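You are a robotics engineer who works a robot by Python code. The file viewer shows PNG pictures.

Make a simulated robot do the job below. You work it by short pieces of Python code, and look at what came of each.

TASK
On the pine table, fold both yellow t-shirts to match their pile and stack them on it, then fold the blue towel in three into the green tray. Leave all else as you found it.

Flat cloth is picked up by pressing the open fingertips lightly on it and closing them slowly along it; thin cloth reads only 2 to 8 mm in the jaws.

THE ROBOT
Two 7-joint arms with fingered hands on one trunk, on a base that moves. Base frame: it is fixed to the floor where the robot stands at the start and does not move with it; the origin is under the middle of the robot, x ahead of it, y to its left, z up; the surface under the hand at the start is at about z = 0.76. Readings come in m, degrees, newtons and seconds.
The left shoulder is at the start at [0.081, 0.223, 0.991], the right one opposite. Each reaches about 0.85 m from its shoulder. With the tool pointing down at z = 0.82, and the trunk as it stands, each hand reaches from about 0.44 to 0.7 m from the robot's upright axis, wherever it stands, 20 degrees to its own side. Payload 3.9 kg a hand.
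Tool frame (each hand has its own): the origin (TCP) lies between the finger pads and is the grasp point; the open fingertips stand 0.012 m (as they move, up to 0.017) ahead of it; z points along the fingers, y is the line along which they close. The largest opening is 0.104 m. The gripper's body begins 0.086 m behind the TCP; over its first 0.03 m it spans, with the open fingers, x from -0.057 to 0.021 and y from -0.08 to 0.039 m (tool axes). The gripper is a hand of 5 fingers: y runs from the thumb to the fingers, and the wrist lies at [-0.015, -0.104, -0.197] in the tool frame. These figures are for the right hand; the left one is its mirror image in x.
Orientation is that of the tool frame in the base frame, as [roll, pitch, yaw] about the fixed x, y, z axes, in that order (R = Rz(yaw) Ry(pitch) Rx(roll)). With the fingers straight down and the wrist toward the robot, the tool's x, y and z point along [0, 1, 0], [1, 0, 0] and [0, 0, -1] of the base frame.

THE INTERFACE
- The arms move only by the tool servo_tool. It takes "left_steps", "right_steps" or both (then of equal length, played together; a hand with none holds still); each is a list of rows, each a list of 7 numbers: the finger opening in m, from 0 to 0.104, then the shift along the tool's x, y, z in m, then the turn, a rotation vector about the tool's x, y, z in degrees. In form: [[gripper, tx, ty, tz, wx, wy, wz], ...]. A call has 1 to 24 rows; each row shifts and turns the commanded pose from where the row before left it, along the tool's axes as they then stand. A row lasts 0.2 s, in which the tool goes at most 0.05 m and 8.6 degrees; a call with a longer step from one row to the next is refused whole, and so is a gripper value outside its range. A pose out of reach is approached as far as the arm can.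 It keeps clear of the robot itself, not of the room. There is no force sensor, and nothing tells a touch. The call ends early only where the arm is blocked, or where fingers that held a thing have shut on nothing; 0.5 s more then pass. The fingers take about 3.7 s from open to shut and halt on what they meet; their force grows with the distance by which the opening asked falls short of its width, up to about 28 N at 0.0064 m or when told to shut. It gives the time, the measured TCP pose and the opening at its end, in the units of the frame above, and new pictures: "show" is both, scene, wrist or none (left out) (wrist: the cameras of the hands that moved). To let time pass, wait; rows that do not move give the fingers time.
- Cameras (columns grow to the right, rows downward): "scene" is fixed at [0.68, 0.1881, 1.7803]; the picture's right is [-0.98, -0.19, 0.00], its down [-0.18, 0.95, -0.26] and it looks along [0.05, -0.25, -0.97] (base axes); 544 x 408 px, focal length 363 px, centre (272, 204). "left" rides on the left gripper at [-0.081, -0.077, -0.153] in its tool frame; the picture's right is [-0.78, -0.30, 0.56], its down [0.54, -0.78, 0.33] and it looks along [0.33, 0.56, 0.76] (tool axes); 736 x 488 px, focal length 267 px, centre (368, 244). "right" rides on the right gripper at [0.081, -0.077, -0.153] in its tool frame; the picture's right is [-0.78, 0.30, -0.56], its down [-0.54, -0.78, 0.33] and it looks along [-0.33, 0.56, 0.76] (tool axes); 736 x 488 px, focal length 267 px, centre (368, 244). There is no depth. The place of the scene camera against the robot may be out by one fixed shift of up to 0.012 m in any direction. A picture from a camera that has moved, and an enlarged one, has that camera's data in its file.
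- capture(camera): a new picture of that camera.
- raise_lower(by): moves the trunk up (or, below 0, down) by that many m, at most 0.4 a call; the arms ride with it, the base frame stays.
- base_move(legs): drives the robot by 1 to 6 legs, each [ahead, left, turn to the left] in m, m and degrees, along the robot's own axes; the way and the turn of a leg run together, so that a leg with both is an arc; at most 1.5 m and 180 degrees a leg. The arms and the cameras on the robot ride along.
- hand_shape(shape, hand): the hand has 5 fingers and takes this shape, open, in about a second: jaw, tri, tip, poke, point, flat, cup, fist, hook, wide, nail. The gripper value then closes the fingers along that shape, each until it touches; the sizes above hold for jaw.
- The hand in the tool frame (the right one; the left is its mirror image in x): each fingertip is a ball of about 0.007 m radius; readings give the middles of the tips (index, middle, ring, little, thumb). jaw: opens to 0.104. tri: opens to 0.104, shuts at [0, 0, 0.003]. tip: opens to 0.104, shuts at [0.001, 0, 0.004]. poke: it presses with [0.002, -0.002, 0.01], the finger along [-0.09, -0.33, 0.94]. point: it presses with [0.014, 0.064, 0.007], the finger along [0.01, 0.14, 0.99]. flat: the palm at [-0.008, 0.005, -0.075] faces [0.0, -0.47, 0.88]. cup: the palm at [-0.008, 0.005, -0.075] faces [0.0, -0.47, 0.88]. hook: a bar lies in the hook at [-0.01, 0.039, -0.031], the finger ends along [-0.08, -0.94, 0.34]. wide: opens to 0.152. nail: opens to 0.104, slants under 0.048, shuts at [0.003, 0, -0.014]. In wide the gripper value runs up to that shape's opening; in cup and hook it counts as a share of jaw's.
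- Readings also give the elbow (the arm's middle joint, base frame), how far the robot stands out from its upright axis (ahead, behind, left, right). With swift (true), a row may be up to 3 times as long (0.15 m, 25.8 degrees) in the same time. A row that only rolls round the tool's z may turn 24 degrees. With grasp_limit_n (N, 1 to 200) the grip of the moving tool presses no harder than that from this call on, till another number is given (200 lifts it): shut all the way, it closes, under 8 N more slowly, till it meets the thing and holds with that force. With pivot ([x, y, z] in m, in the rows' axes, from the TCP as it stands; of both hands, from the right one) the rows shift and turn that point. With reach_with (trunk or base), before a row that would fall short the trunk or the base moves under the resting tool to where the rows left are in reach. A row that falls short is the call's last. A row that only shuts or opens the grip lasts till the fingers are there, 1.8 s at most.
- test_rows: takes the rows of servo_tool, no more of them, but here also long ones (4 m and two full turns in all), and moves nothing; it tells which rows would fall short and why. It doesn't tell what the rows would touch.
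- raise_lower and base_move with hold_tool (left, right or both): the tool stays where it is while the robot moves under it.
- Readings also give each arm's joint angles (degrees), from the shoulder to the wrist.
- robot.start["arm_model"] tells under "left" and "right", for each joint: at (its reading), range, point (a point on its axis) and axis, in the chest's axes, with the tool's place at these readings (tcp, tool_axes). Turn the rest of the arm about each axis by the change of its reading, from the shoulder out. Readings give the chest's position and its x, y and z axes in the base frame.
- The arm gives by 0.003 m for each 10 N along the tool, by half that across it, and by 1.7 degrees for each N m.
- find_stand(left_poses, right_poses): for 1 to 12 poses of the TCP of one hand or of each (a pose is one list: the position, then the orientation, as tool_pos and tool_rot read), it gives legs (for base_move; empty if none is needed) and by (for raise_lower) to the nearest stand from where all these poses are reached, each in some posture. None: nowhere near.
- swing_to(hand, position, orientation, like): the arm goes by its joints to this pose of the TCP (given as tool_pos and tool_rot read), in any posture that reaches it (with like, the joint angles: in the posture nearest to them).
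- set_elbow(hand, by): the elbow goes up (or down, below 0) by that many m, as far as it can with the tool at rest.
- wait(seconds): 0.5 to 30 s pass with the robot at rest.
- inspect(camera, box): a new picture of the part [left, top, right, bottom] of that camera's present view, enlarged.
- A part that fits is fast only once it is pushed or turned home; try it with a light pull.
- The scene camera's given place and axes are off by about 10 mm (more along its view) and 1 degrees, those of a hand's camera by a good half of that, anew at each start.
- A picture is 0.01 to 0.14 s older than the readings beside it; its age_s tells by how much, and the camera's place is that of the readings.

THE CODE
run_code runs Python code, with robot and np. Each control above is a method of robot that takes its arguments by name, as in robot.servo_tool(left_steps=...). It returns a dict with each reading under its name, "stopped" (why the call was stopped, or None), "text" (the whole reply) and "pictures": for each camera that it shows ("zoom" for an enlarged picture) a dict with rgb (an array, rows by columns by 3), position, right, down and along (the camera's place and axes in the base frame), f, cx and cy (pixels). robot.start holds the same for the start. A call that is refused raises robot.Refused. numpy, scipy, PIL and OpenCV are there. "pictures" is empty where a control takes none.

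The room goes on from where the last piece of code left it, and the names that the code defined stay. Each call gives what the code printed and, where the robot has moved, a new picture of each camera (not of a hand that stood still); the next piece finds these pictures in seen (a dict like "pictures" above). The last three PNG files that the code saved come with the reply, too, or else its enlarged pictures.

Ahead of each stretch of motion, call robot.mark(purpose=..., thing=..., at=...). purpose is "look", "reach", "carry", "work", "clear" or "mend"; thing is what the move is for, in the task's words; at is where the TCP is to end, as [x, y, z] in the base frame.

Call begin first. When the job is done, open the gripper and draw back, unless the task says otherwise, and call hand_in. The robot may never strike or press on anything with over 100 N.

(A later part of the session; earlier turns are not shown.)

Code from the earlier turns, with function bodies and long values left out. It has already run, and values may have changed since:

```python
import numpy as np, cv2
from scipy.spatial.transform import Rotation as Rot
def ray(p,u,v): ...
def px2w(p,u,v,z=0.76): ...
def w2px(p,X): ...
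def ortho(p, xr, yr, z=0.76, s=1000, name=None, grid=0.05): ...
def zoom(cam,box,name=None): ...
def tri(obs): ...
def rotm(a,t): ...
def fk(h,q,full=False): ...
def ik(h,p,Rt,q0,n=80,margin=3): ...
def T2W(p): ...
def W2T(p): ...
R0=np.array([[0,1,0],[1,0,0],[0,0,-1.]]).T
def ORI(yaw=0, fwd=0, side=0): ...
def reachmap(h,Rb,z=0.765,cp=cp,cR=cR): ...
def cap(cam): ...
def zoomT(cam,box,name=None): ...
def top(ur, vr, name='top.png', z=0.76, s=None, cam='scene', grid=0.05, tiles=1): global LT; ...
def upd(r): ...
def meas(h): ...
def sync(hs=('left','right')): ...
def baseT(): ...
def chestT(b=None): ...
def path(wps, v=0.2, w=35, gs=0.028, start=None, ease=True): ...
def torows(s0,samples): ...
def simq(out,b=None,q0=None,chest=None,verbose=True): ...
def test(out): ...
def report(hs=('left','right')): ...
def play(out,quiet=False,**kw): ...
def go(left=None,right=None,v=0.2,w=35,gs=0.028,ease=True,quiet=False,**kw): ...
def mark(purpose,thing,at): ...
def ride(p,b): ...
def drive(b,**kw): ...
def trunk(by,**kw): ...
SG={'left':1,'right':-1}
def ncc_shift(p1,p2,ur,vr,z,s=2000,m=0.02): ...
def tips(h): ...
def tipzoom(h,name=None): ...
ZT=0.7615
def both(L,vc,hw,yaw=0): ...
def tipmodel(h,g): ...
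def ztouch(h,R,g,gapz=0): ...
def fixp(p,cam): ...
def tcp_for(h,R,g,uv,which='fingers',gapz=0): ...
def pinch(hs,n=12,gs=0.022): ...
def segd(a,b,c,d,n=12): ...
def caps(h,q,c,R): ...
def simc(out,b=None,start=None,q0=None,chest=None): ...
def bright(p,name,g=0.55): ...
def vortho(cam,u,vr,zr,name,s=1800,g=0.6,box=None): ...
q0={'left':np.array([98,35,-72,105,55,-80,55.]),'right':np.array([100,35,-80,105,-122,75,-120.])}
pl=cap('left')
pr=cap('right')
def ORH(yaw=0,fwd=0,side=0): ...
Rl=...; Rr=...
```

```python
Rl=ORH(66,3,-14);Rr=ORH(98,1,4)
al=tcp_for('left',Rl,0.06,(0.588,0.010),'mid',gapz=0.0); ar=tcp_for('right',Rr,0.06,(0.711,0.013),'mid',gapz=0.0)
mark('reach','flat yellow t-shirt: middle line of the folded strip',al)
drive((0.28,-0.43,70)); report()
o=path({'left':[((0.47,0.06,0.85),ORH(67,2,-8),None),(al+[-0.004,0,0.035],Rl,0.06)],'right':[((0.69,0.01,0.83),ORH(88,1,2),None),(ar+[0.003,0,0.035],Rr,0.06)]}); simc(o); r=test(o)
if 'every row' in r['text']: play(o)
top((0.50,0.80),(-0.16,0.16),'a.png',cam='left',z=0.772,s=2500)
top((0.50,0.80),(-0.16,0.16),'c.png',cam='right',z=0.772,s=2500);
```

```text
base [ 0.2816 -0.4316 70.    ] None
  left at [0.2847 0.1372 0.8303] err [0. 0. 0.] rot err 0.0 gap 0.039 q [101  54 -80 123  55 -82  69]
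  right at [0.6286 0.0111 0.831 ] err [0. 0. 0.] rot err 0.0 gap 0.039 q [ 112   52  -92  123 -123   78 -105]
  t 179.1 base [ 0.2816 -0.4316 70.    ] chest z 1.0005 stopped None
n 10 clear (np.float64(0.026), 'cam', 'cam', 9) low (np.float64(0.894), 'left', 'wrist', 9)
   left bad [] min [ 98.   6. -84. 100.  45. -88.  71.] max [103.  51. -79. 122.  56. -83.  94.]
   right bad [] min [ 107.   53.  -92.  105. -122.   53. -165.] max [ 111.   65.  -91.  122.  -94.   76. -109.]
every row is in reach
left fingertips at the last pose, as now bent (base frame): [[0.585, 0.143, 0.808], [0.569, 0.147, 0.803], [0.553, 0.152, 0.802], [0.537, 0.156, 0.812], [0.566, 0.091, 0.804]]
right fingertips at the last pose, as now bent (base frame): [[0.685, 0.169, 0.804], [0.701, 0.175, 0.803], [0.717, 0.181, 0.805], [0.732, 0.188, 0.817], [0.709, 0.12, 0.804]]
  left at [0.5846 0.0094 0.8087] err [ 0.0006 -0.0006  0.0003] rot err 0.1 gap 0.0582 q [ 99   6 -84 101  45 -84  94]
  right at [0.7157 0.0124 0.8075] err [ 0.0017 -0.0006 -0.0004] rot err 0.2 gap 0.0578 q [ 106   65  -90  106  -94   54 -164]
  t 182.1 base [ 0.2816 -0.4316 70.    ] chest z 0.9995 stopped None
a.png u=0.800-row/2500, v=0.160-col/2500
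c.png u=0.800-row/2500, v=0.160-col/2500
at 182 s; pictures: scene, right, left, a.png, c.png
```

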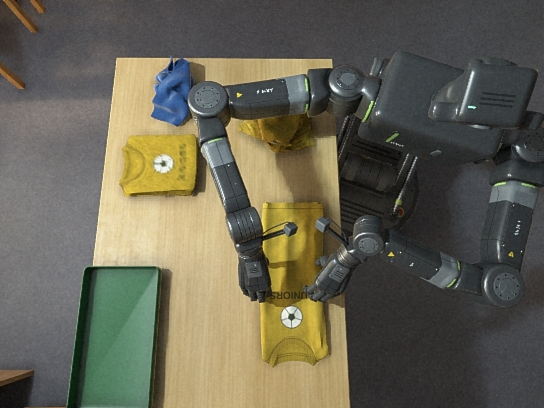

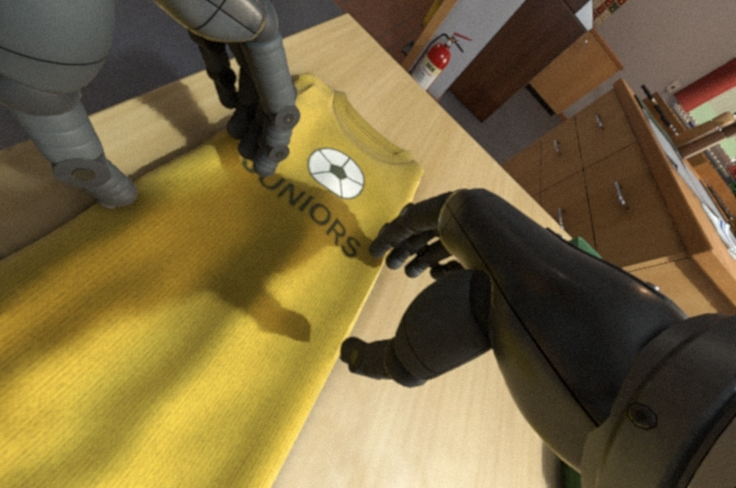

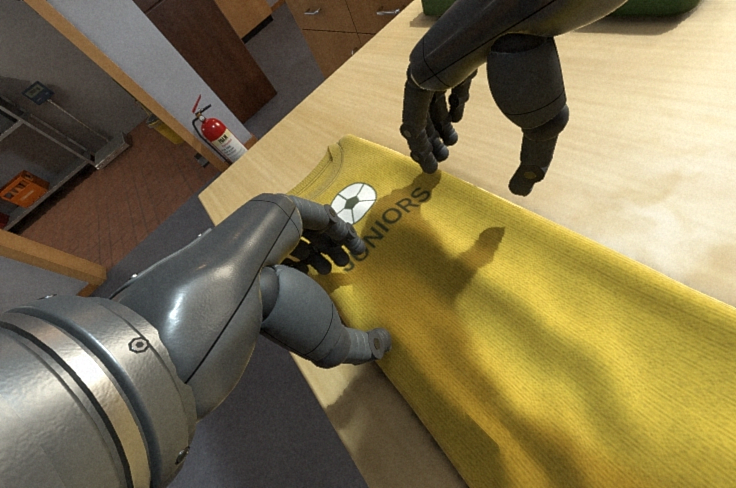

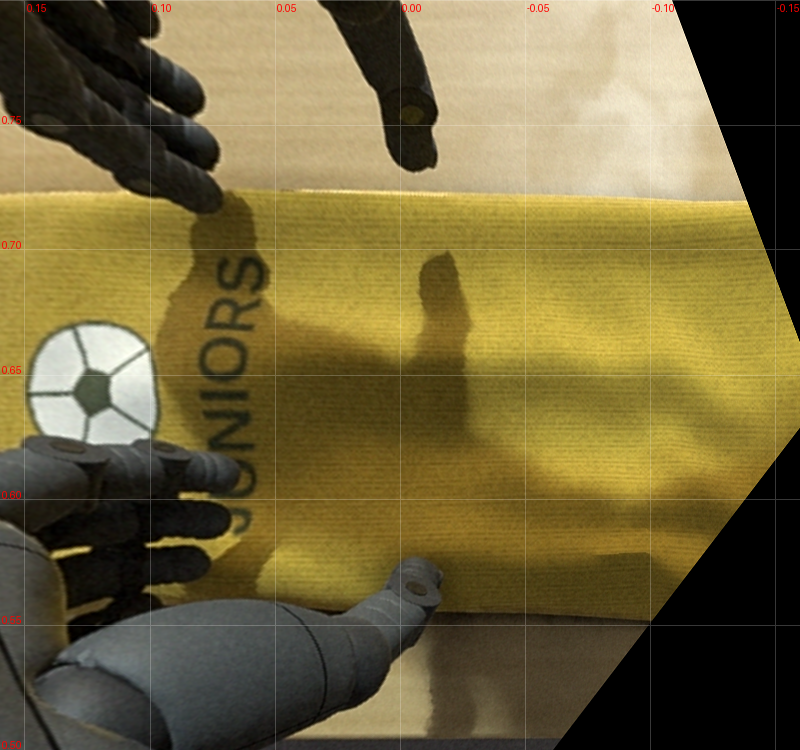

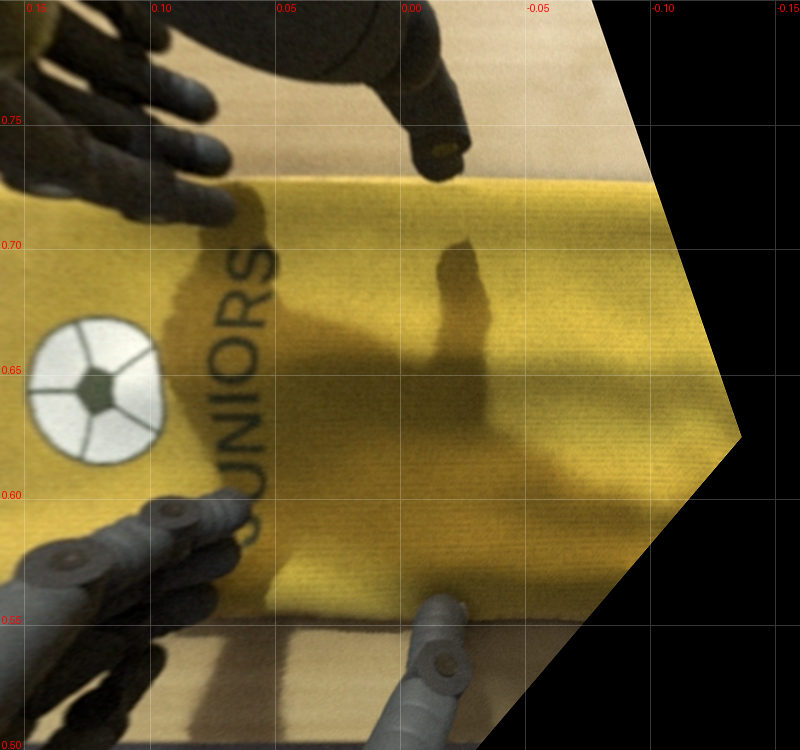

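```python
al=tcp_for('left',Rl,0.06,(0.583,0.014),'mid',gapz=0.0); ar=tcp_for('right',Rr,0.06,(0.705,0.017),'mid',gapz=0.0)
o=path({'left':[(al+[0,0,0.018],Rl,None),(al,Rl,None)],'right':[(ar+[0,0,0.018],Rr,None),(ar,Rr,None)]},v=[0.08,0.04]); simc(o); r=test(o)
if 'every row' in r['text']:
    play(o); print(tips('left')[:,2],tips('right')[:,2]); pinch(SG,n=14); tipzoom('left');tipzoom('right')
```

```text
n 5 clear (np.float64(0.018), 'cam', 'cam', 4) low (np.float64(0.86), 'left', 'wrist', 4)
   left bad [] min [ 95.   7. -86. 100.  41. -83.  94.] max [ 98.   7. -84. 101.  44. -81.  95.]
   right bad [] min [ 103.   63.  -92.  105.  -99.   49. -163.] max [ 106.   64.  -90.  105.  -96.   53. -162.]
every row is in reach
left fingertips at the last pose, as now bent (base frame): [[0.586, 0.156, 0.773], [0.57, 0.16, 0.769], [0.553, 0.164, 0.768], [0.538, 0.171, 0.777], [0.563, 0.085, 0.769]]
right fingertips at the last pose, as now bent (base frame): [[0.673, 0.181, 0.77], [0.689, 0.186, 0.768], [0.705, 0.192, 0.77], [0.718, 0.199, 0.782], [0.702, 0.113, 0.769]]
  left at [0.5835 0.0141 0.7769] err [0.0005 0.0001 0.0035] rot err 0.1 gap 0.0592 q [ 95   7 -86 100  41 -82  94]
  right at [0.7065 0.0167 0.7751] err [ 0.0015 -0.0003  0.0022] rot err 0.3 gap 0.0587 q [ 103   64  -91  106  -99   50 -162]
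  t 183.6 base [ 0.2816 -0.4316 70.    ] chest z 0.9998 stopped None
[0.7759 0.772  0.7716 0.7803 0.7719] [0.7727 0.7712 0.7735 0.7858 0.7706]
  left at [0.584  0.0143 0.7767] err [0.001  0.0003 0.0033] rot err 0.3 gap 0.0147 q [ 95   7 -86 100  41 -82  95]
  right at [0.7058 0.0174 0.7743] err [0.0008 0.0004 0.0014] rot err 0.3 gap 0.015 q [ 104   64  -93  106  -99   49 -162]
  t 188.7 base [ 0.2816 -0.4316 70.    ] chest z 1.0004 stopped None
[[-0.0051, 0.0141, 0.0033], [0.0106, 0.013, 0.0022], [-0.0025, -0.0053, 0.0]]
[[0.0067, 0.0129, 0.0028], [-0.011, 0.0148, 0.0028], [0.0009, -0.0063, 0.0007]]
at 189 s; pictures: scene, right, left, left_z.png, right_z.png
```

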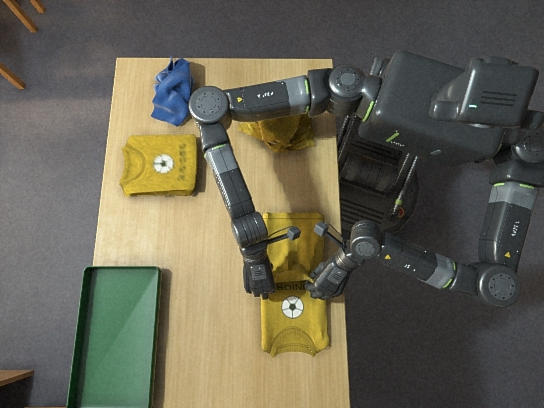

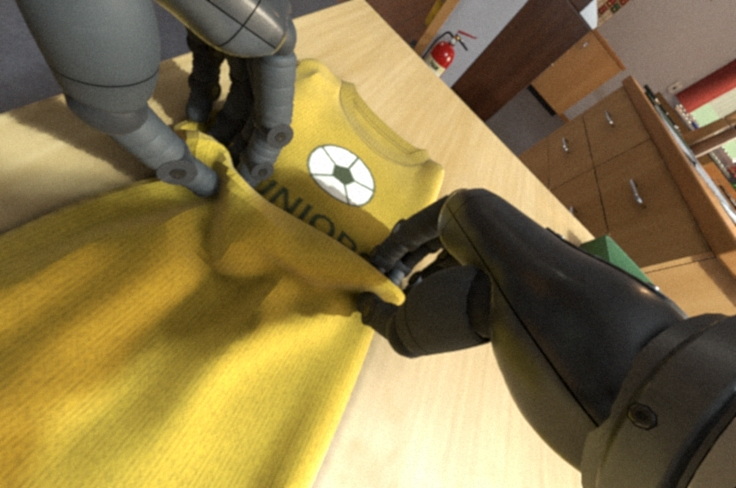

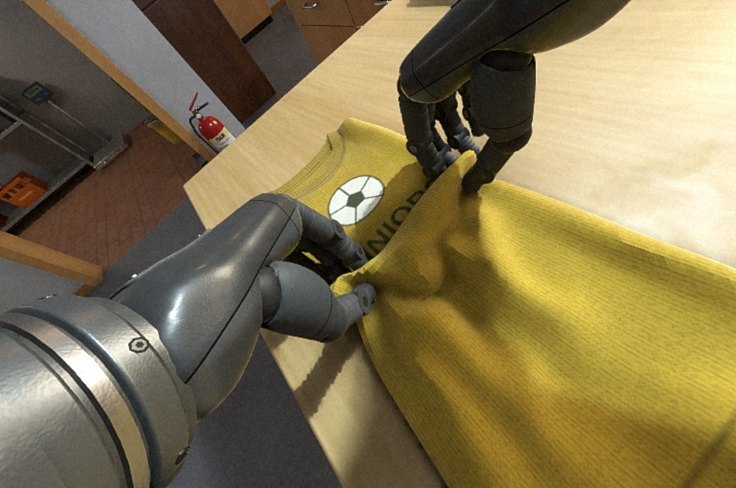

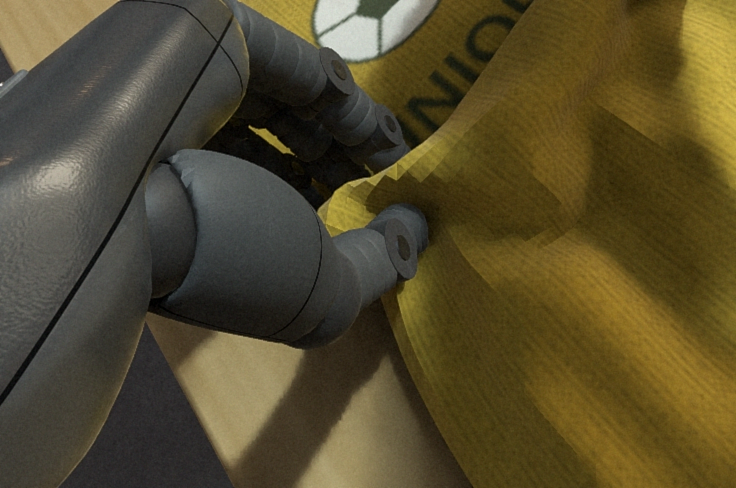

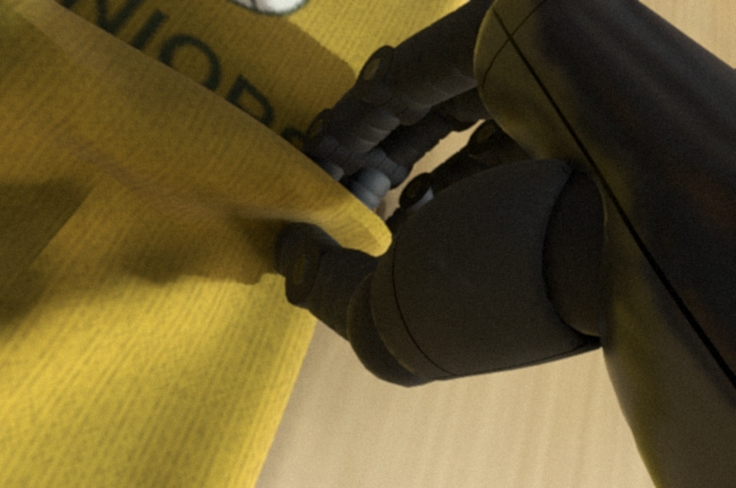

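```python
def pair(c,heading,hw,z,fwd,yaw=18,lean=9):
    a=np.radians(heading); l=np.array([-np.sin(a),np.cos(a)])
    return {h:(np.r_[np.array(c)+s*hw*l,z],Rot.from_euler('z',heading,degrees=True).as_matrix()@Rot.from_euler('y',-fwd,degrees=True).as_matrix()@ORH(-s*yaw,0,-s*lean),None) for h,s in SG.items()}
def cat(*L): return {h:[x[h] for x in L] for h in L[0]}
w0={'left':(al+[-0.002,0,0.04],Rl,None),'right':(ar+[0.002,0,0.04],Rr,None)}
wp=cat(w0,pair((0.64,0.018),86,0.0635,0.96,3,yaw=17),pair((0.60,0.04),78,0.064,1.06,12),pair((0.51,0.115),70,0.064,1.085,22))
o=path(wp,v=[0.08,0.15,0.15,0.15]); q=simc(o); r=test(o)
b=(0.335,-0.313,0); c0=ride((0.51,0.115,1.085),b); print(c0)
st={h:(ride(o[h][-1][0],b),Rot.from_euler('z',-70,degrees=True).as_matrix()@o[h][-1][1],0) for h in SG}
LAY=[(1.06,1.06,32),(1.155,1.025,40),(1.125,0.975,38),(1.02,0.885,28),(0.96,0.84,22),(0.936,0.824,20)]
o2=path(cat(*[pair((u,-0.313),0,0.064,z,p) for u,z,p in LAY]),v=0.12,start=st); simc(o2,b,start=st,q0=q);
```

```text
n 17 clear (np.float64(0.016), 'cam', 'cam', 7) low (np.float64(0.865), 'left', 'wrist', 0)
   left bad [] min [ 95.   2. -86.  90.  41. -97.  48.] max [122.  28. -62. 101.  63. -81.  94.]
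   right bad [(6, 0.003), (7, 0.005)] min [  96.   34.  -93.   96. -115.   49. -169.] max [ 114.   63.  -49.  105.  -87.   87. -138.]
every row is in reach
left fingertips at the last pose, as now bent (base frame): [[0.429, 0.227, 1.088], [0.414, 0.235, 1.087], [0.399, 0.243, 1.089], [0.384, 0.244, 1.099], [0.417, 0.212, 1.084]]
right fingertips at the last pose, as now bent (base frame): [[0.536, 0.209, 1.087], [0.552, 0.214, 1.087], [0.57, 0.211, 1.088], [0.585, 0.212, 1.099], [0.544, 0.192, 1.082]]
[ 0.9267 -0.3407  1.085 ]
n 24 clear (np.float64(0.025), 'cam', 'cam', 22) low (np.float64(0.853), 'right', 'fore', 23)
   left bad [] min [ 86.  18. -70.  58.  36. -82.  24.] max [117.  39. -62. 113.  62. -42.  56.]
   right bad [] min [  83.   16.  -66.   58. -144.   43. -157.] max [ 114.   37.  -57.  113. -117.   83. -126.]
at 189 s; pictures: scene
```

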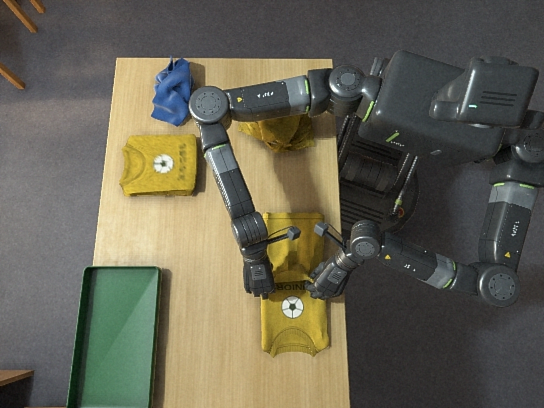

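```python
mark('work','flat yellow t-shirt: fold it in half',(0.45,0.137,1.085))
wp=cat(w0,pair((0.638,0.018),81,0.0635,0.96,3,yaw=17),pair((0.59,0.05),74,0.064,1.06,12),pair((0.49,0.125),70,0.064,1.085,22))
o=path(wp,v=[0.08,0.14,0.14,0.14]); q=simc(o); r=test(o)
if 'every row' in r['text']: play(o)
bright(cap('left'),'a.png'); bright(cap('right'),'b.png'); zoom('scene',[290,280,450,408],'c.png');
```

```text
n 18 clear (np.float64(0.019), 'cam', 'cam', 0) low (np.float64(0.866), 'left', 'wrist', 0)
   left bad [] min [ 95.   4. -86.  90.  41. -94.  46.] max [121.  31. -62. 101.  65. -81.  94.]
   right bad [] min [ 104.   36.  -93.   99. -104.   50. -165.] max [ 133.   64.  -80.  105.  -80.   72. -129.]
every row is in reach
left fingertips at the last pose, as now bent (base frame): [[0.408, 0.233, 1.088], [0.393, 0.242, 1.087], [0.378, 0.249, 1.089], [0.362, 0.251, 1.099], [0.395, 0.219, 1.083]]
right fingertips at the last pose, as now bent (base frame): [[0.514, 0.215, 1.087], [0.531, 0.22, 1.087], [0.548, 0.218, 1.088], [0.564, 0.218, 1.099], [0.522, 0.198, 1.082]]
  left at [0.4298 0.1475 1.0852] err [-0.0001  0.0006  0.0002] rot err 0.3 gap 0.0101 q [118  31 -62  98  65 -83  46]
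  right at [0.5514 0.1029 1.0856] err [ 0.0013 -0.0002  0.0006] rot err 0.2 gap 0.011 q [ 134   37  -83   99 -104   68 -129]
  t 193.2 base [ 0.2816 -0.4316 70.    ] chest z 0.9994 stopped None
at 194 s; pictures: scene, right, left, a.png, b.png, c.png
```

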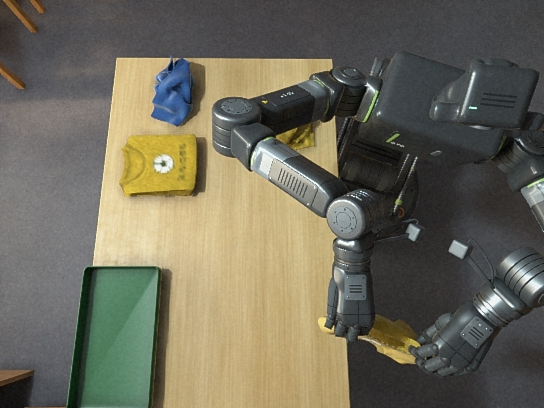

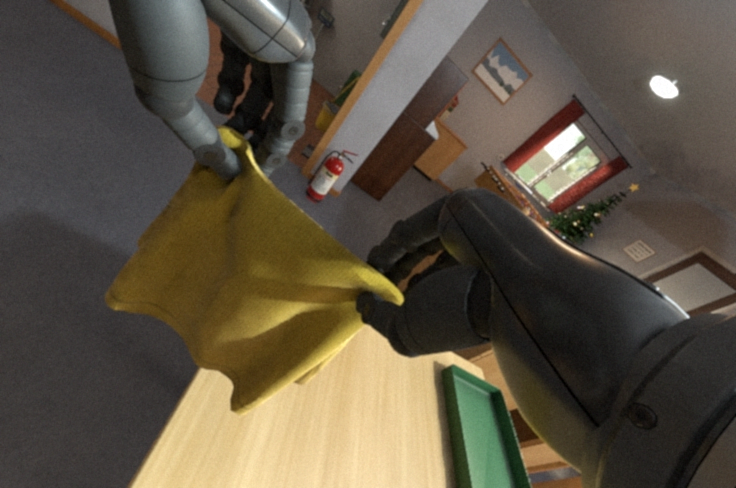

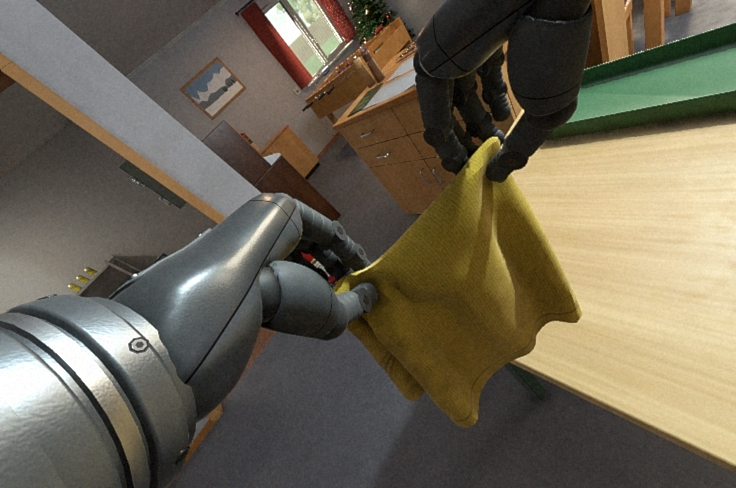

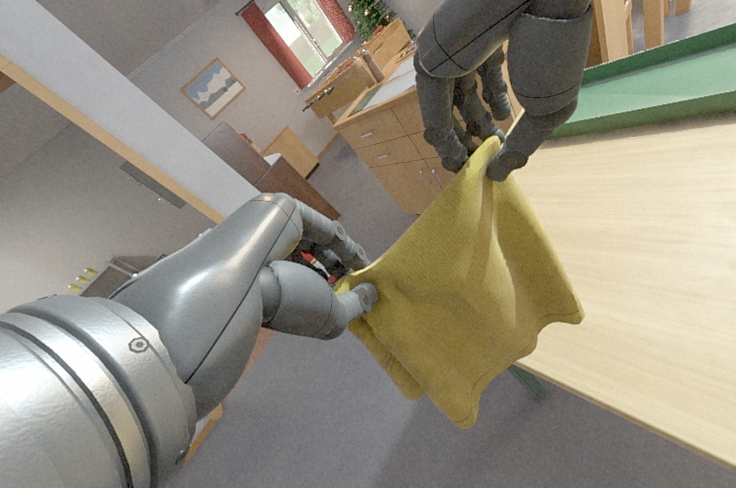

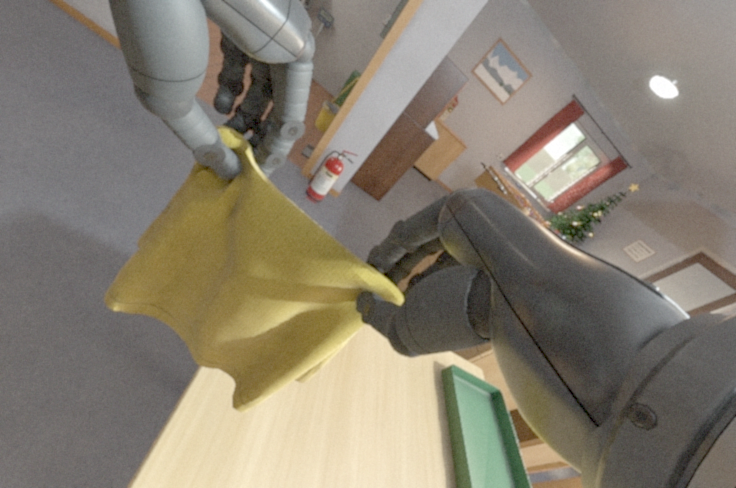

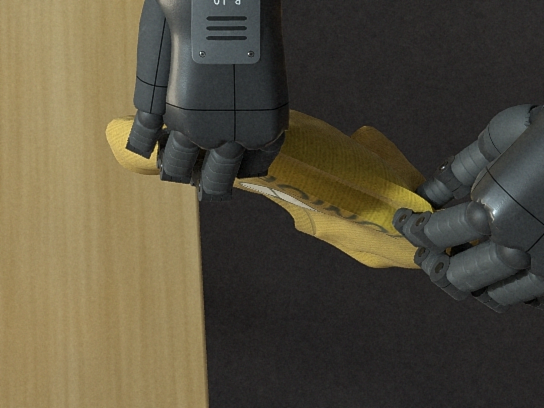

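```python
mark('carry','folded yellow t-shirt to the pile',(1.155,-0.25,1.025))
drive((0.335,-0.313,0)); report()
o2=path(cat(*[pair((u,-0.313),0,0.067,z,p,yaw=14,lean=9) for u,z,p in LAY[:2]]),v=0.13); simc(o2); r=test(o2)
if 'every row' in r['text']: play(o2)
bright(cap('left'),'a.png'); bright(cap('right'),'b.png'); zoom('scene',[40,80,220,220],'c.png');
```

```text
base [ 0.3338 -0.3118 -0.4   ] None
  left at [ 0.9286 -0.2583  1.0852] err [0. 0. 0.] rot err 0.0 gap 0.0098 q [118  31 -62  99  65 -82  47]
  right at [ 0.9277 -0.3876  1.0852] err [0. 0. 0.] rot err 0.0 gap 0.0106 q [ 134   37  -83   99 -104   68 -129]
  t 197.5 base [ 0.3338 -0.3118 -0.4   ] chest z 0.9994 stopped None
n 11 clear (np.float64(0.018), 'cam', 'cam', 6) low (np.float64(0.966), 'left', 'fore', 10)
   left bad [] min [107.  19. -68.  60.  43. -81.  34.] max [117.  31. -62.  97.  63. -43.  46.]
   right bad [] min [ 117.   19.  -89.   59. -127.   34. -136.] max [ 133.   36.  -84.   97. -106.   67. -130.]
every row is in reach
left fingertips at the last pose, as now bent (base frame): [[1.193, -0.036, 1.031], [1.193, -0.019, 1.031], [1.19, -0.001, 1.033], [1.185, 0.013, 1.042], [1.177, -0.032, 1.022]]
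right fingertips at the last pose, as now bent (base frame): [[1.213, -0.148, 1.029], [1.222, -0.162, 1.031], [1.224, -0.181, 1.031], [1.225, -0.197, 1.042], [1.202, -0.163, 1.02]]
  left at [ 1.1548 -0.2458  1.0246] err [-0.0002  0.0002 -0.0004] rot err 0.5 gap 0.0098 q [107  19 -68  62  44 -44  34]
  right at [ 1.1548 -0.3792  1.0247] err [-0.0002  0.0008 -0.0003] rot err 0.1 gap 0.0106 q [ 117   20  -88   60 -128   35 -136]
  t 200.5 base [ 0.3338 -0.3118 -0.4   ] chest z 0.9995 stopped None
at 201 s; pictures: scene, right, left, a.png, b.png, c.png
```

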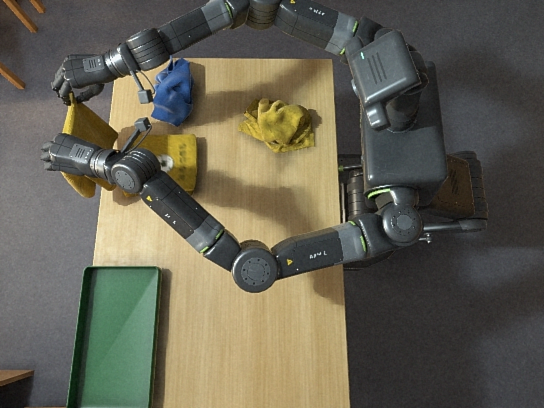

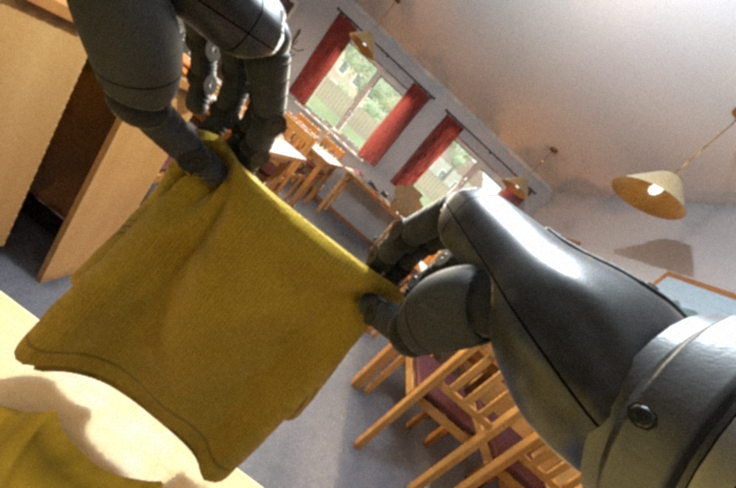

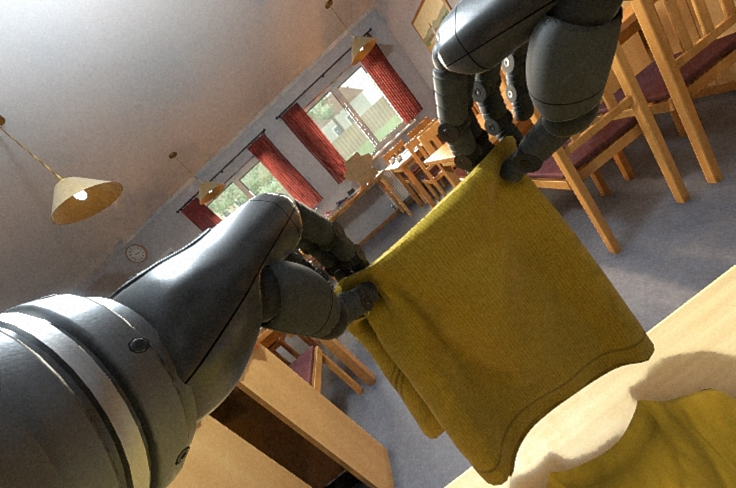

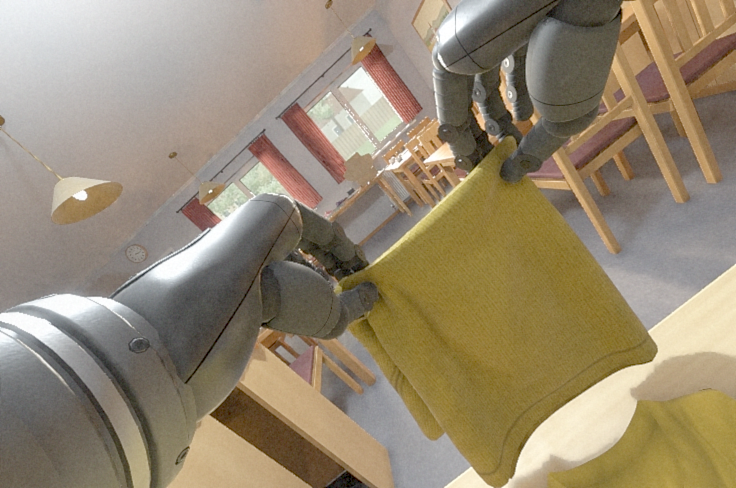

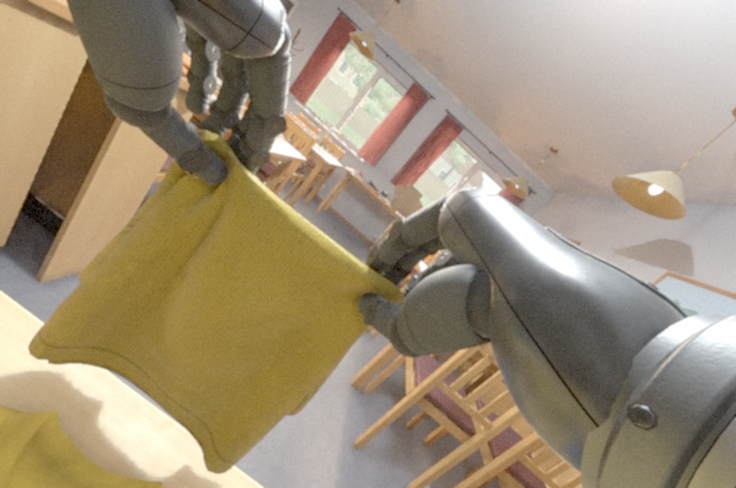

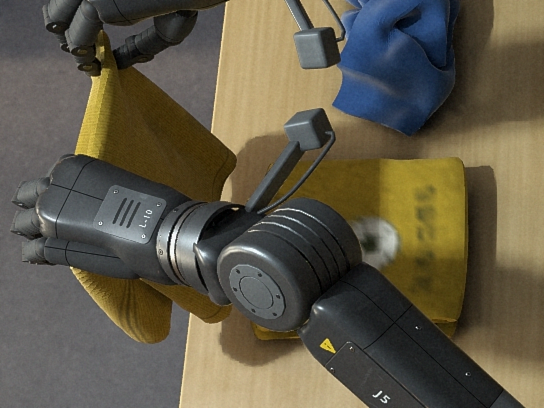

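```python
pl=cap('left');pr=cap('right'); bright(pl,'a.png',0.8); bright(pr,'b.png',0.8)
PL,PR=pl,pr
print('approx hem L',tri([(pl,503,485),(pr,25,356)]),'hem R',tri([(pl,655,358),(pr,218,474)]))
print('collar tip R',tri([(pl,636,402),(pr,160,484)]),'L',tri([(pl,548,478),(pr,52,412)]))
print(px2w(pl,636,402,0.80),px2w(pr,52,412,0.80))
```

```text
approx hem L (array([ 1.1174, -0.2311,  0.8527]), [0.003913798776586786, 0.003913798776586877]) hem R (array([ 1.1523, -0.3909,  0.8082]), [0.002285622198169929, 0.002285622198170452])
collar tip R (array([ 1.1393, -0.3553,  0.7923]), [0.0076559604944023635, 0.007655960494402382]) L (array([ 1.1324, -0.2565,  0.7978]), [0.006144208379820201, 0.006144208379820001])
[ 1.1435 -0.3522  0.8   ] [ 1.1247 -0.2593  0.8   ]
at 203 s; pictures: a.png, b.png
```

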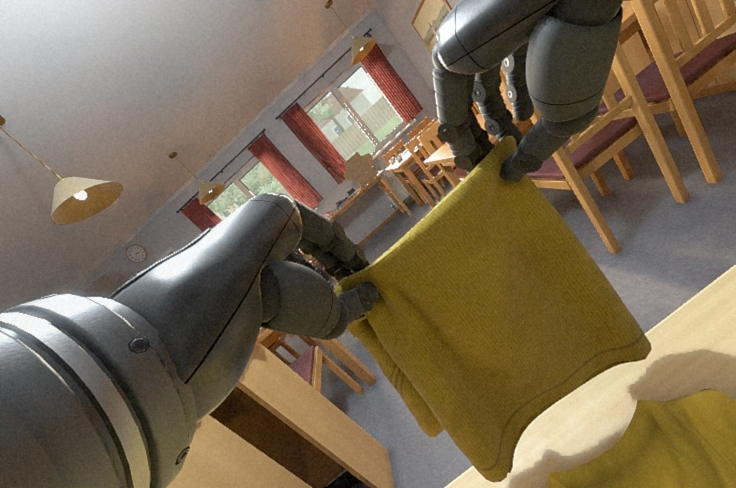

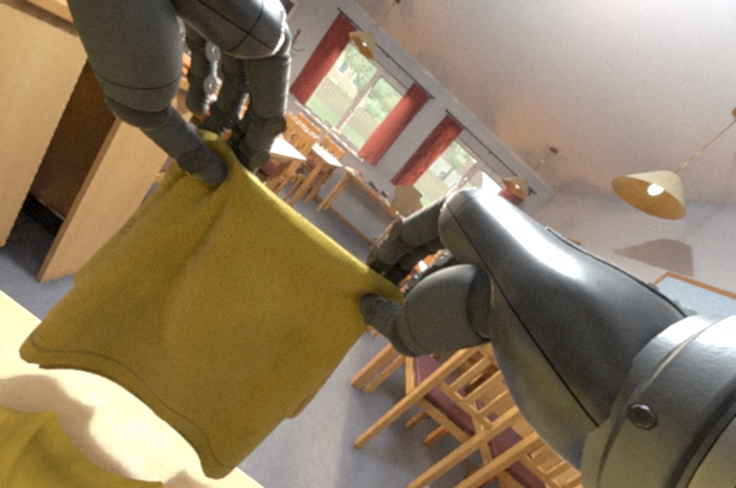

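```python
mark('carry','folded yellow t-shirt onto the pile',(0.94,-0.243,0.826))
LAY2=[(1.178,1.0,44),(1.172,0.975,44),(1.11,0.955,38),(1.035,0.895,30),(0.975,0.848,24),(0.945,0.829,22)]
o2=path(cat(*[pair((u,-0.310),0,0.067,z,p,yaw=14,lean=9) for u,z,p in LAY2]),v=[0.06,0.06,0.1,0.11,0.1,0.07]); simc(o2); r=test(o2)
if 'every row' in r['text']: play(o2)
top((0.86,1.21),(-0.50,-0.12),'c.png',z=0.82,s=2500);
```

```text
n 20 clear (np.float64(0.018), 'cam', 'cam', 0) low (np.float64(0.864), 'left', 'fore', 19)
   left bad [] min [ 86.  17. -70.  57.  32. -67.  33.] max [107.  39. -68. 113.  43. -35.  61.]
   right bad [] min [ 102.   17.  -89.   55. -146.   29. -137.] max [ 116.   39.  -87.  112. -129.   60. -107.]
every row is in reach
left fingertips at the last pose, as now bent (base frame): [[0.987, -0.071, 0.831], [0.987, -0.054, 0.829], [0.984, -0.037, 0.832], [0.983, -0.022, 0.842], [0.97, -0.068, 0.827]]
right fingertips at the last pose, as now bent (base frame): [[1.007, -0.183, 0.83], [1.016, -0.197, 0.83], [1.018, -0.217, 0.83], [1.023, -0.232, 0.841], [0.994, -0.198, 0.826]]
  left at [ 0.9454 -0.2434  0.8293] err [ 0.0004 -0.0004  0.0003] rot err 0.2 gap 0.0083 q [ 85  39 -70 114  32 -68  61]
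  right at [ 0.9452 -0.3771  0.8286] err [ 0.0002 -0.0001 -0.0004] rot err 0.4 gap 0.0106 q [ 102   39  -90  113 -146   60 -106]
  t 207.0 base [ 0.3338 -0.3118 -0.4   ] chest z 1.0003 stopped None
c.png u=1.210-row/2500, v=-0.120-col/2500
at 207 s; pictures: scene, right, left, c.png
```

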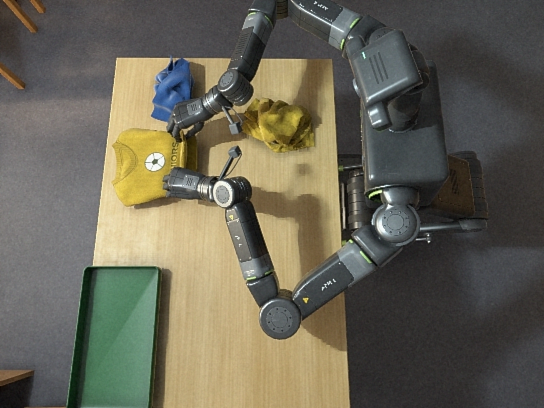

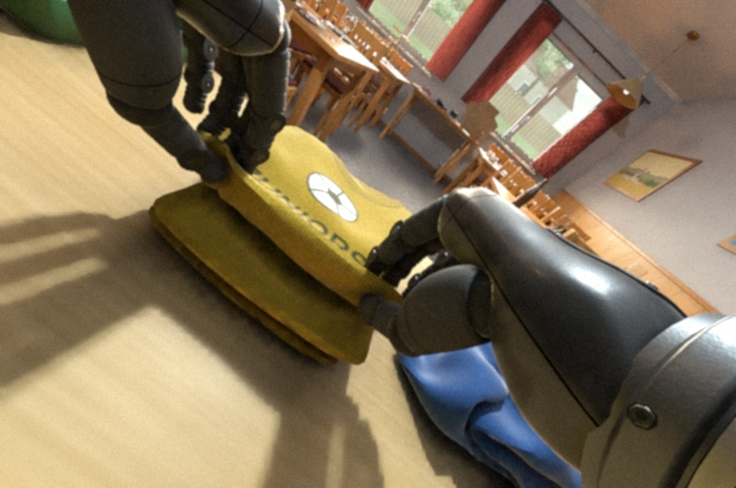

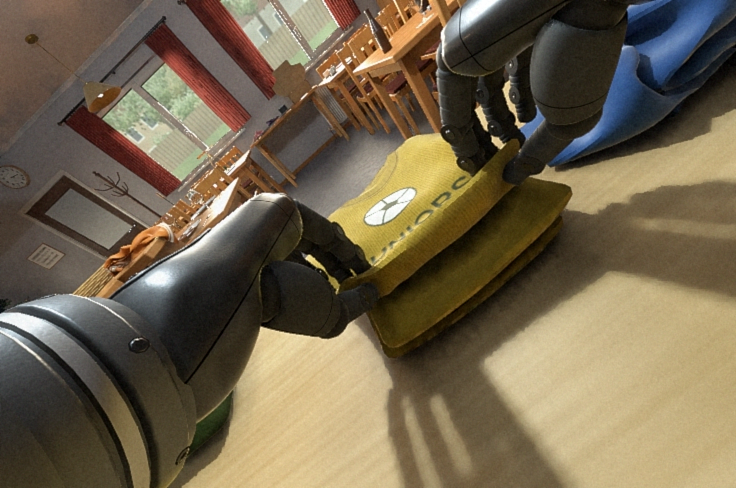

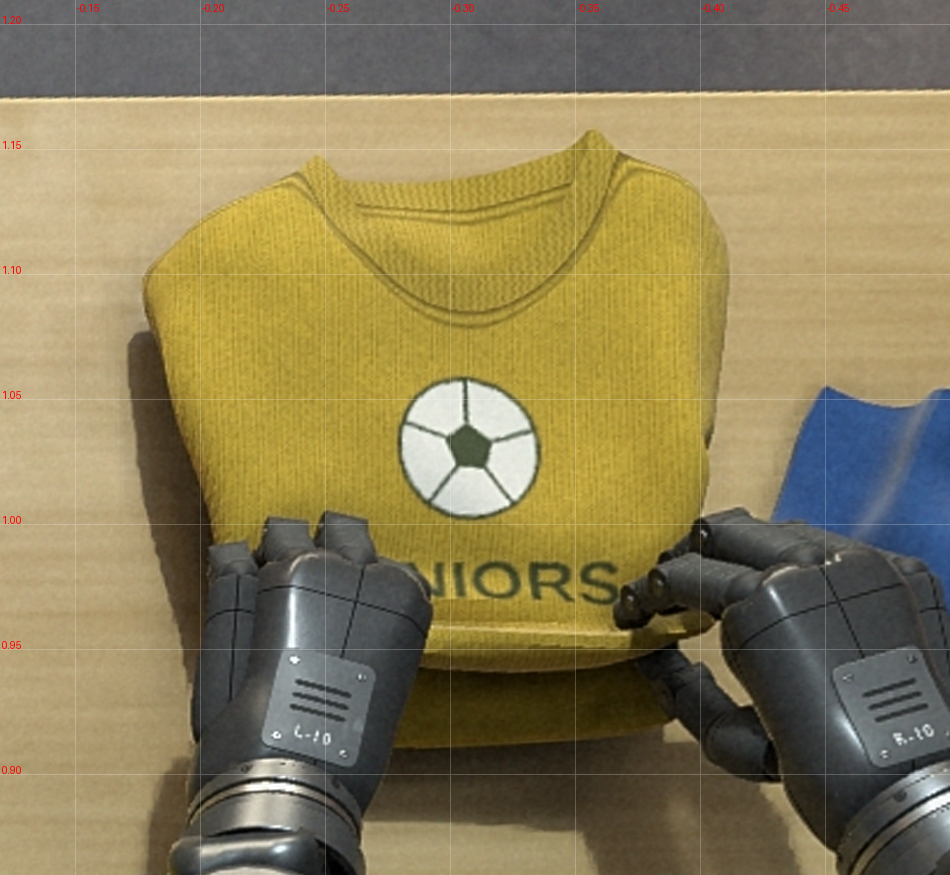

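```python
b=(0.035,0.0,0)
oA=path(cat(*[pair((u,-0.310),0,0.066,z,p,yaw=14,lean=9) for u,z,p in [(0.975,0.87,24),(1.02,0.97,28),(1.02,1.06,28),(0.98,1.08,26)]]),v=0.13); q=simc(oA); test(oA)
st={h:(ride(oA[h][-1][0],b),oA[h][-1][1],0) for h in SG}; print(st['left'][0])
for hd in (20,28):
    a=np.radians(hd); f=np.array([np.cos(a),np.sin(a)]); l=np.array([-np.sin(a),np.cos(a)]); n0=np.array([0.575,-0.13])
    L=[pair(n0+d*f,hd,0.066,z,p,yaw=12,lean=10) for d,z,p in [(0.20,1.0,28),(0.18,0.945,26),(0.09,0.86,20),(0.03,0.81,15),(0.0,0.79,12)]]
    oB=path(cat(*L),v=0.13,start=st); q2=simc(oB,b,start=st,q0=q)
    sp=n0+0.16*f+0.0875*l; print(hd,sp)
    for yw in (-45,-55):
        st2={'left':(np.r_[sp,0.775],ORI(yw),0),'right':(np.array([0.55,-0.28,0.88]),ORI(0),0)}
        simc({h:[st2[h]]*2 for h in st2},b,start=st2,q0=q2)
```

```text
n 13 clear (np.float64(0.016), 'cam', 'cam', 2) low (np.float64(0.869), 'left', 'fore', 0)
   left bad [] min [ 86.  28. -69.  87.  33. -78.  41.] max [113.  38. -60. 112.  56. -66.  60.]
   right bad [] min [ 103.   30.  -89.   86. -145.   56. -131.] max [ 127.   39.  -80.  111. -115.   66. -107.]
every row is in reach
left fingertips at the last pose, as now bent (base frame): [[1.022, -0.066, 1.083], [1.022, -0.049, 1.081], [1.018, -0.032, 1.084], [1.015, -0.017, 1.093], [1.003, -0.063, 1.077]]
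right fingertips at the last pose, as now bent (base frame): [[1.041, -0.176, 1.081], [1.049, -0.191, 1.081], [1.052, -0.209, 1.082], [1.056, -0.225, 1.093], [1.028, -0.191, 1.076]]
[0.6807 0.0723 1.08  ]
n 19 clear (np.float64(-0.0), 'cam', 'cam', 6) low (np.float64(0.858), 'left', 'fore', 18)
   left bad [] min [  88.    8.  -81.   81.   26. -104.   46.] max [113.  27. -61. 110.  53. -78.  96.]
   right bad [(5, 0.014), (6, 0.018), (7, 0.014), (8, 0.01), (9, 0.007), (10, 0.003)] min [ 107.   32. -100.   69. -114.   33. -169.] max [ 125.   63.  -77.  111.  -90.   63. -133.]
20 [0.6954 0.0069]
n 2 clear (np.float64(0.21), 'cam', 'cam', 0) low (np.float64(0.873), 'left', 'wrist', 0)
   left bad [] min [ 97.  20. -80.  73.  76. -58.   8.] max [ 97.  20. -80.  73.  76. -58.   8.]
   right bad [] min [ 124.   68.  -96.  121. -107.   75. -125.] max [ 124.   68.  -96.  121. -107.   75. -125.]
n 2 clear (np.float64(0.226), 'cam', 'cam', 0) low (np.float64(0.873), 'left', 'wrist', 0)
   left bad [] min [ 97.  19. -80.  68.  86. -58.  -8.] max [ 97.  19. -80.  68.  86. -58.  -8.]
   right bad [] min [ 124.   68.  -96.  121. -107.   75. -125.] max [ 124.   68.  -96.  121. -107.   75. -125.]
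n 18 clear (np.float64(-0.015), 'cam', 'cam', 7) low (np.float64(0.858), 'left', 'fore', 17)
   left bad [] min [  89.    4.  -82.   85.   26. -112.   47.] max [113.  28. -61. 107.  53. -79. 103.]
   right bad [(3, 0.004), (4, 0.025), (5, 0.043), (6, 0.039), (7, 0.033), (8, 0.03), (9, 0.027), (10, 0.024), (11, 0.021), (12, 0.019), (13, 0.017), (14, 0.016), (15, 0.014), (16, 0.014), (17, 0.013)] min [ 113.   31. -111.   70. -113.   29. -169.] max [ 125.   60.  -78.  108.  -85.   63. -133.]
28 [0.6752 0.0224]
n 2 clear (np.float64(0.215), 'cam', 'cam', 1) low (np.float64(0.873), 'left', 'wrist', 0)
   left bad [] min [ 97.  25. -81.  80.  75. -58.  11.] max [ 97.  25. -81.  80.  75. -58.  11.]
   right bad [] min [ 137.   67. -110.  121. -105.   70. -124.] max [ 137.   67. -110.  121. -105.   70. -124.]
n 2 clear (np.float64(0.232), 'cam', 'cam', 1) low (np.float64(0.873), 'left', 'wrist', 0)
   left bad [] min [ 97.  24. -81.  76.  85. -57.  -5.] max [ 97.  24. -81.  76.  85. -57.  -5.]
   right bad [] min [ 137.   67. -110.  121. -105.   70. -124.] max [ 137.   67. -110.  121. -105.   70. -124.]
at 207 s; pictures: scene
```

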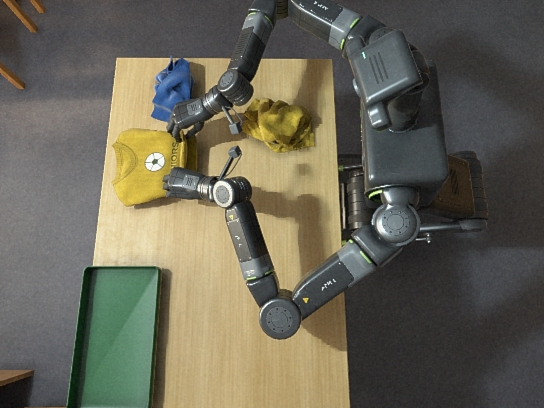

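```python
mark('mend','folded yellow t-shirt: take it back to close its shoulders',(0.56,-0.06,0.79))
play(oA,quiet=True)
drive((0.035,0.0,0))
hd=8; a=np.radians(hd); f=np.array([np.cos(a),np.sin(a)]); l=np.array([-np.sin(a),np.cos(a)]); n0=np.array([0.555,-0.10])
L=[pair(n0+d*f,hd,0.066,z,p,yaw=13,lean=9) for d,z,p in [(0.22,1.0,28),(0.21,0.945,26),(0.10,0.86,18),(0.03,0.81,12),(0.0,0.787,10)]]
oB=path(cat(*L),v=0.13); simc(oB); r=test(oB)
if 'every row' in r['text']: play(oB)
top((0.48,0.85),(-0.30,0.12),'c.png',z=0.775,s=2300);
```

```text
base [ 0.0349 -0.0031 -0.2   ] None
n 19 clear (np.float64(0.013), 'cam', 'cam', 5) low (np.float64(0.849), 'left', 'fore', 18)
   left bad [] min [ 86.  14. -77.  76.  31. -93.  45.] max [113.  27. -60. 117.  53. -71.  84.]
   right bad [] min [  98.   32.  -88.   75. -125.   43. -156.] max [ 126.   61.  -80.  123. -107.   64. -127.]
every row is in reach
left fingertips at the last pose, as now bent (base frame): [[0.558, 0.061, 0.786], [0.554, 0.078, 0.784], [0.549, 0.095, 0.786], [0.546, 0.11, 0.795], [0.539, 0.063, 0.785]]
right fingertips at the last pose, as now bent (base frame): [[0.593, -0.045, 0.785], [0.603, -0.059, 0.783], [0.608, -0.077, 0.784], [0.617, -0.091, 0.795], [0.581, -0.062, 0.784]]
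  left at [ 0.5459 -0.0356  0.7869] err [ 0.0001 -0.0009 -0.0001] rot err 0.1 gap 0.0077 q [ 86  20 -77 118  30 -94  84]
  right at [ 0.5648 -0.166   0.7862] err [ 0.0006 -0.0007 -0.0008] rot err 0.3 gap 0.0104 q [  97   62  -87  123 -126   51 -127]
  t 217.8 base [ 0.0348 -0.0031 -0.2   ] chest z 1.0001 stopped None
c.png u=0.850-row/2300, v=0.120-col/2300
at 218 s; pictures: scene, right, left, c.png
```

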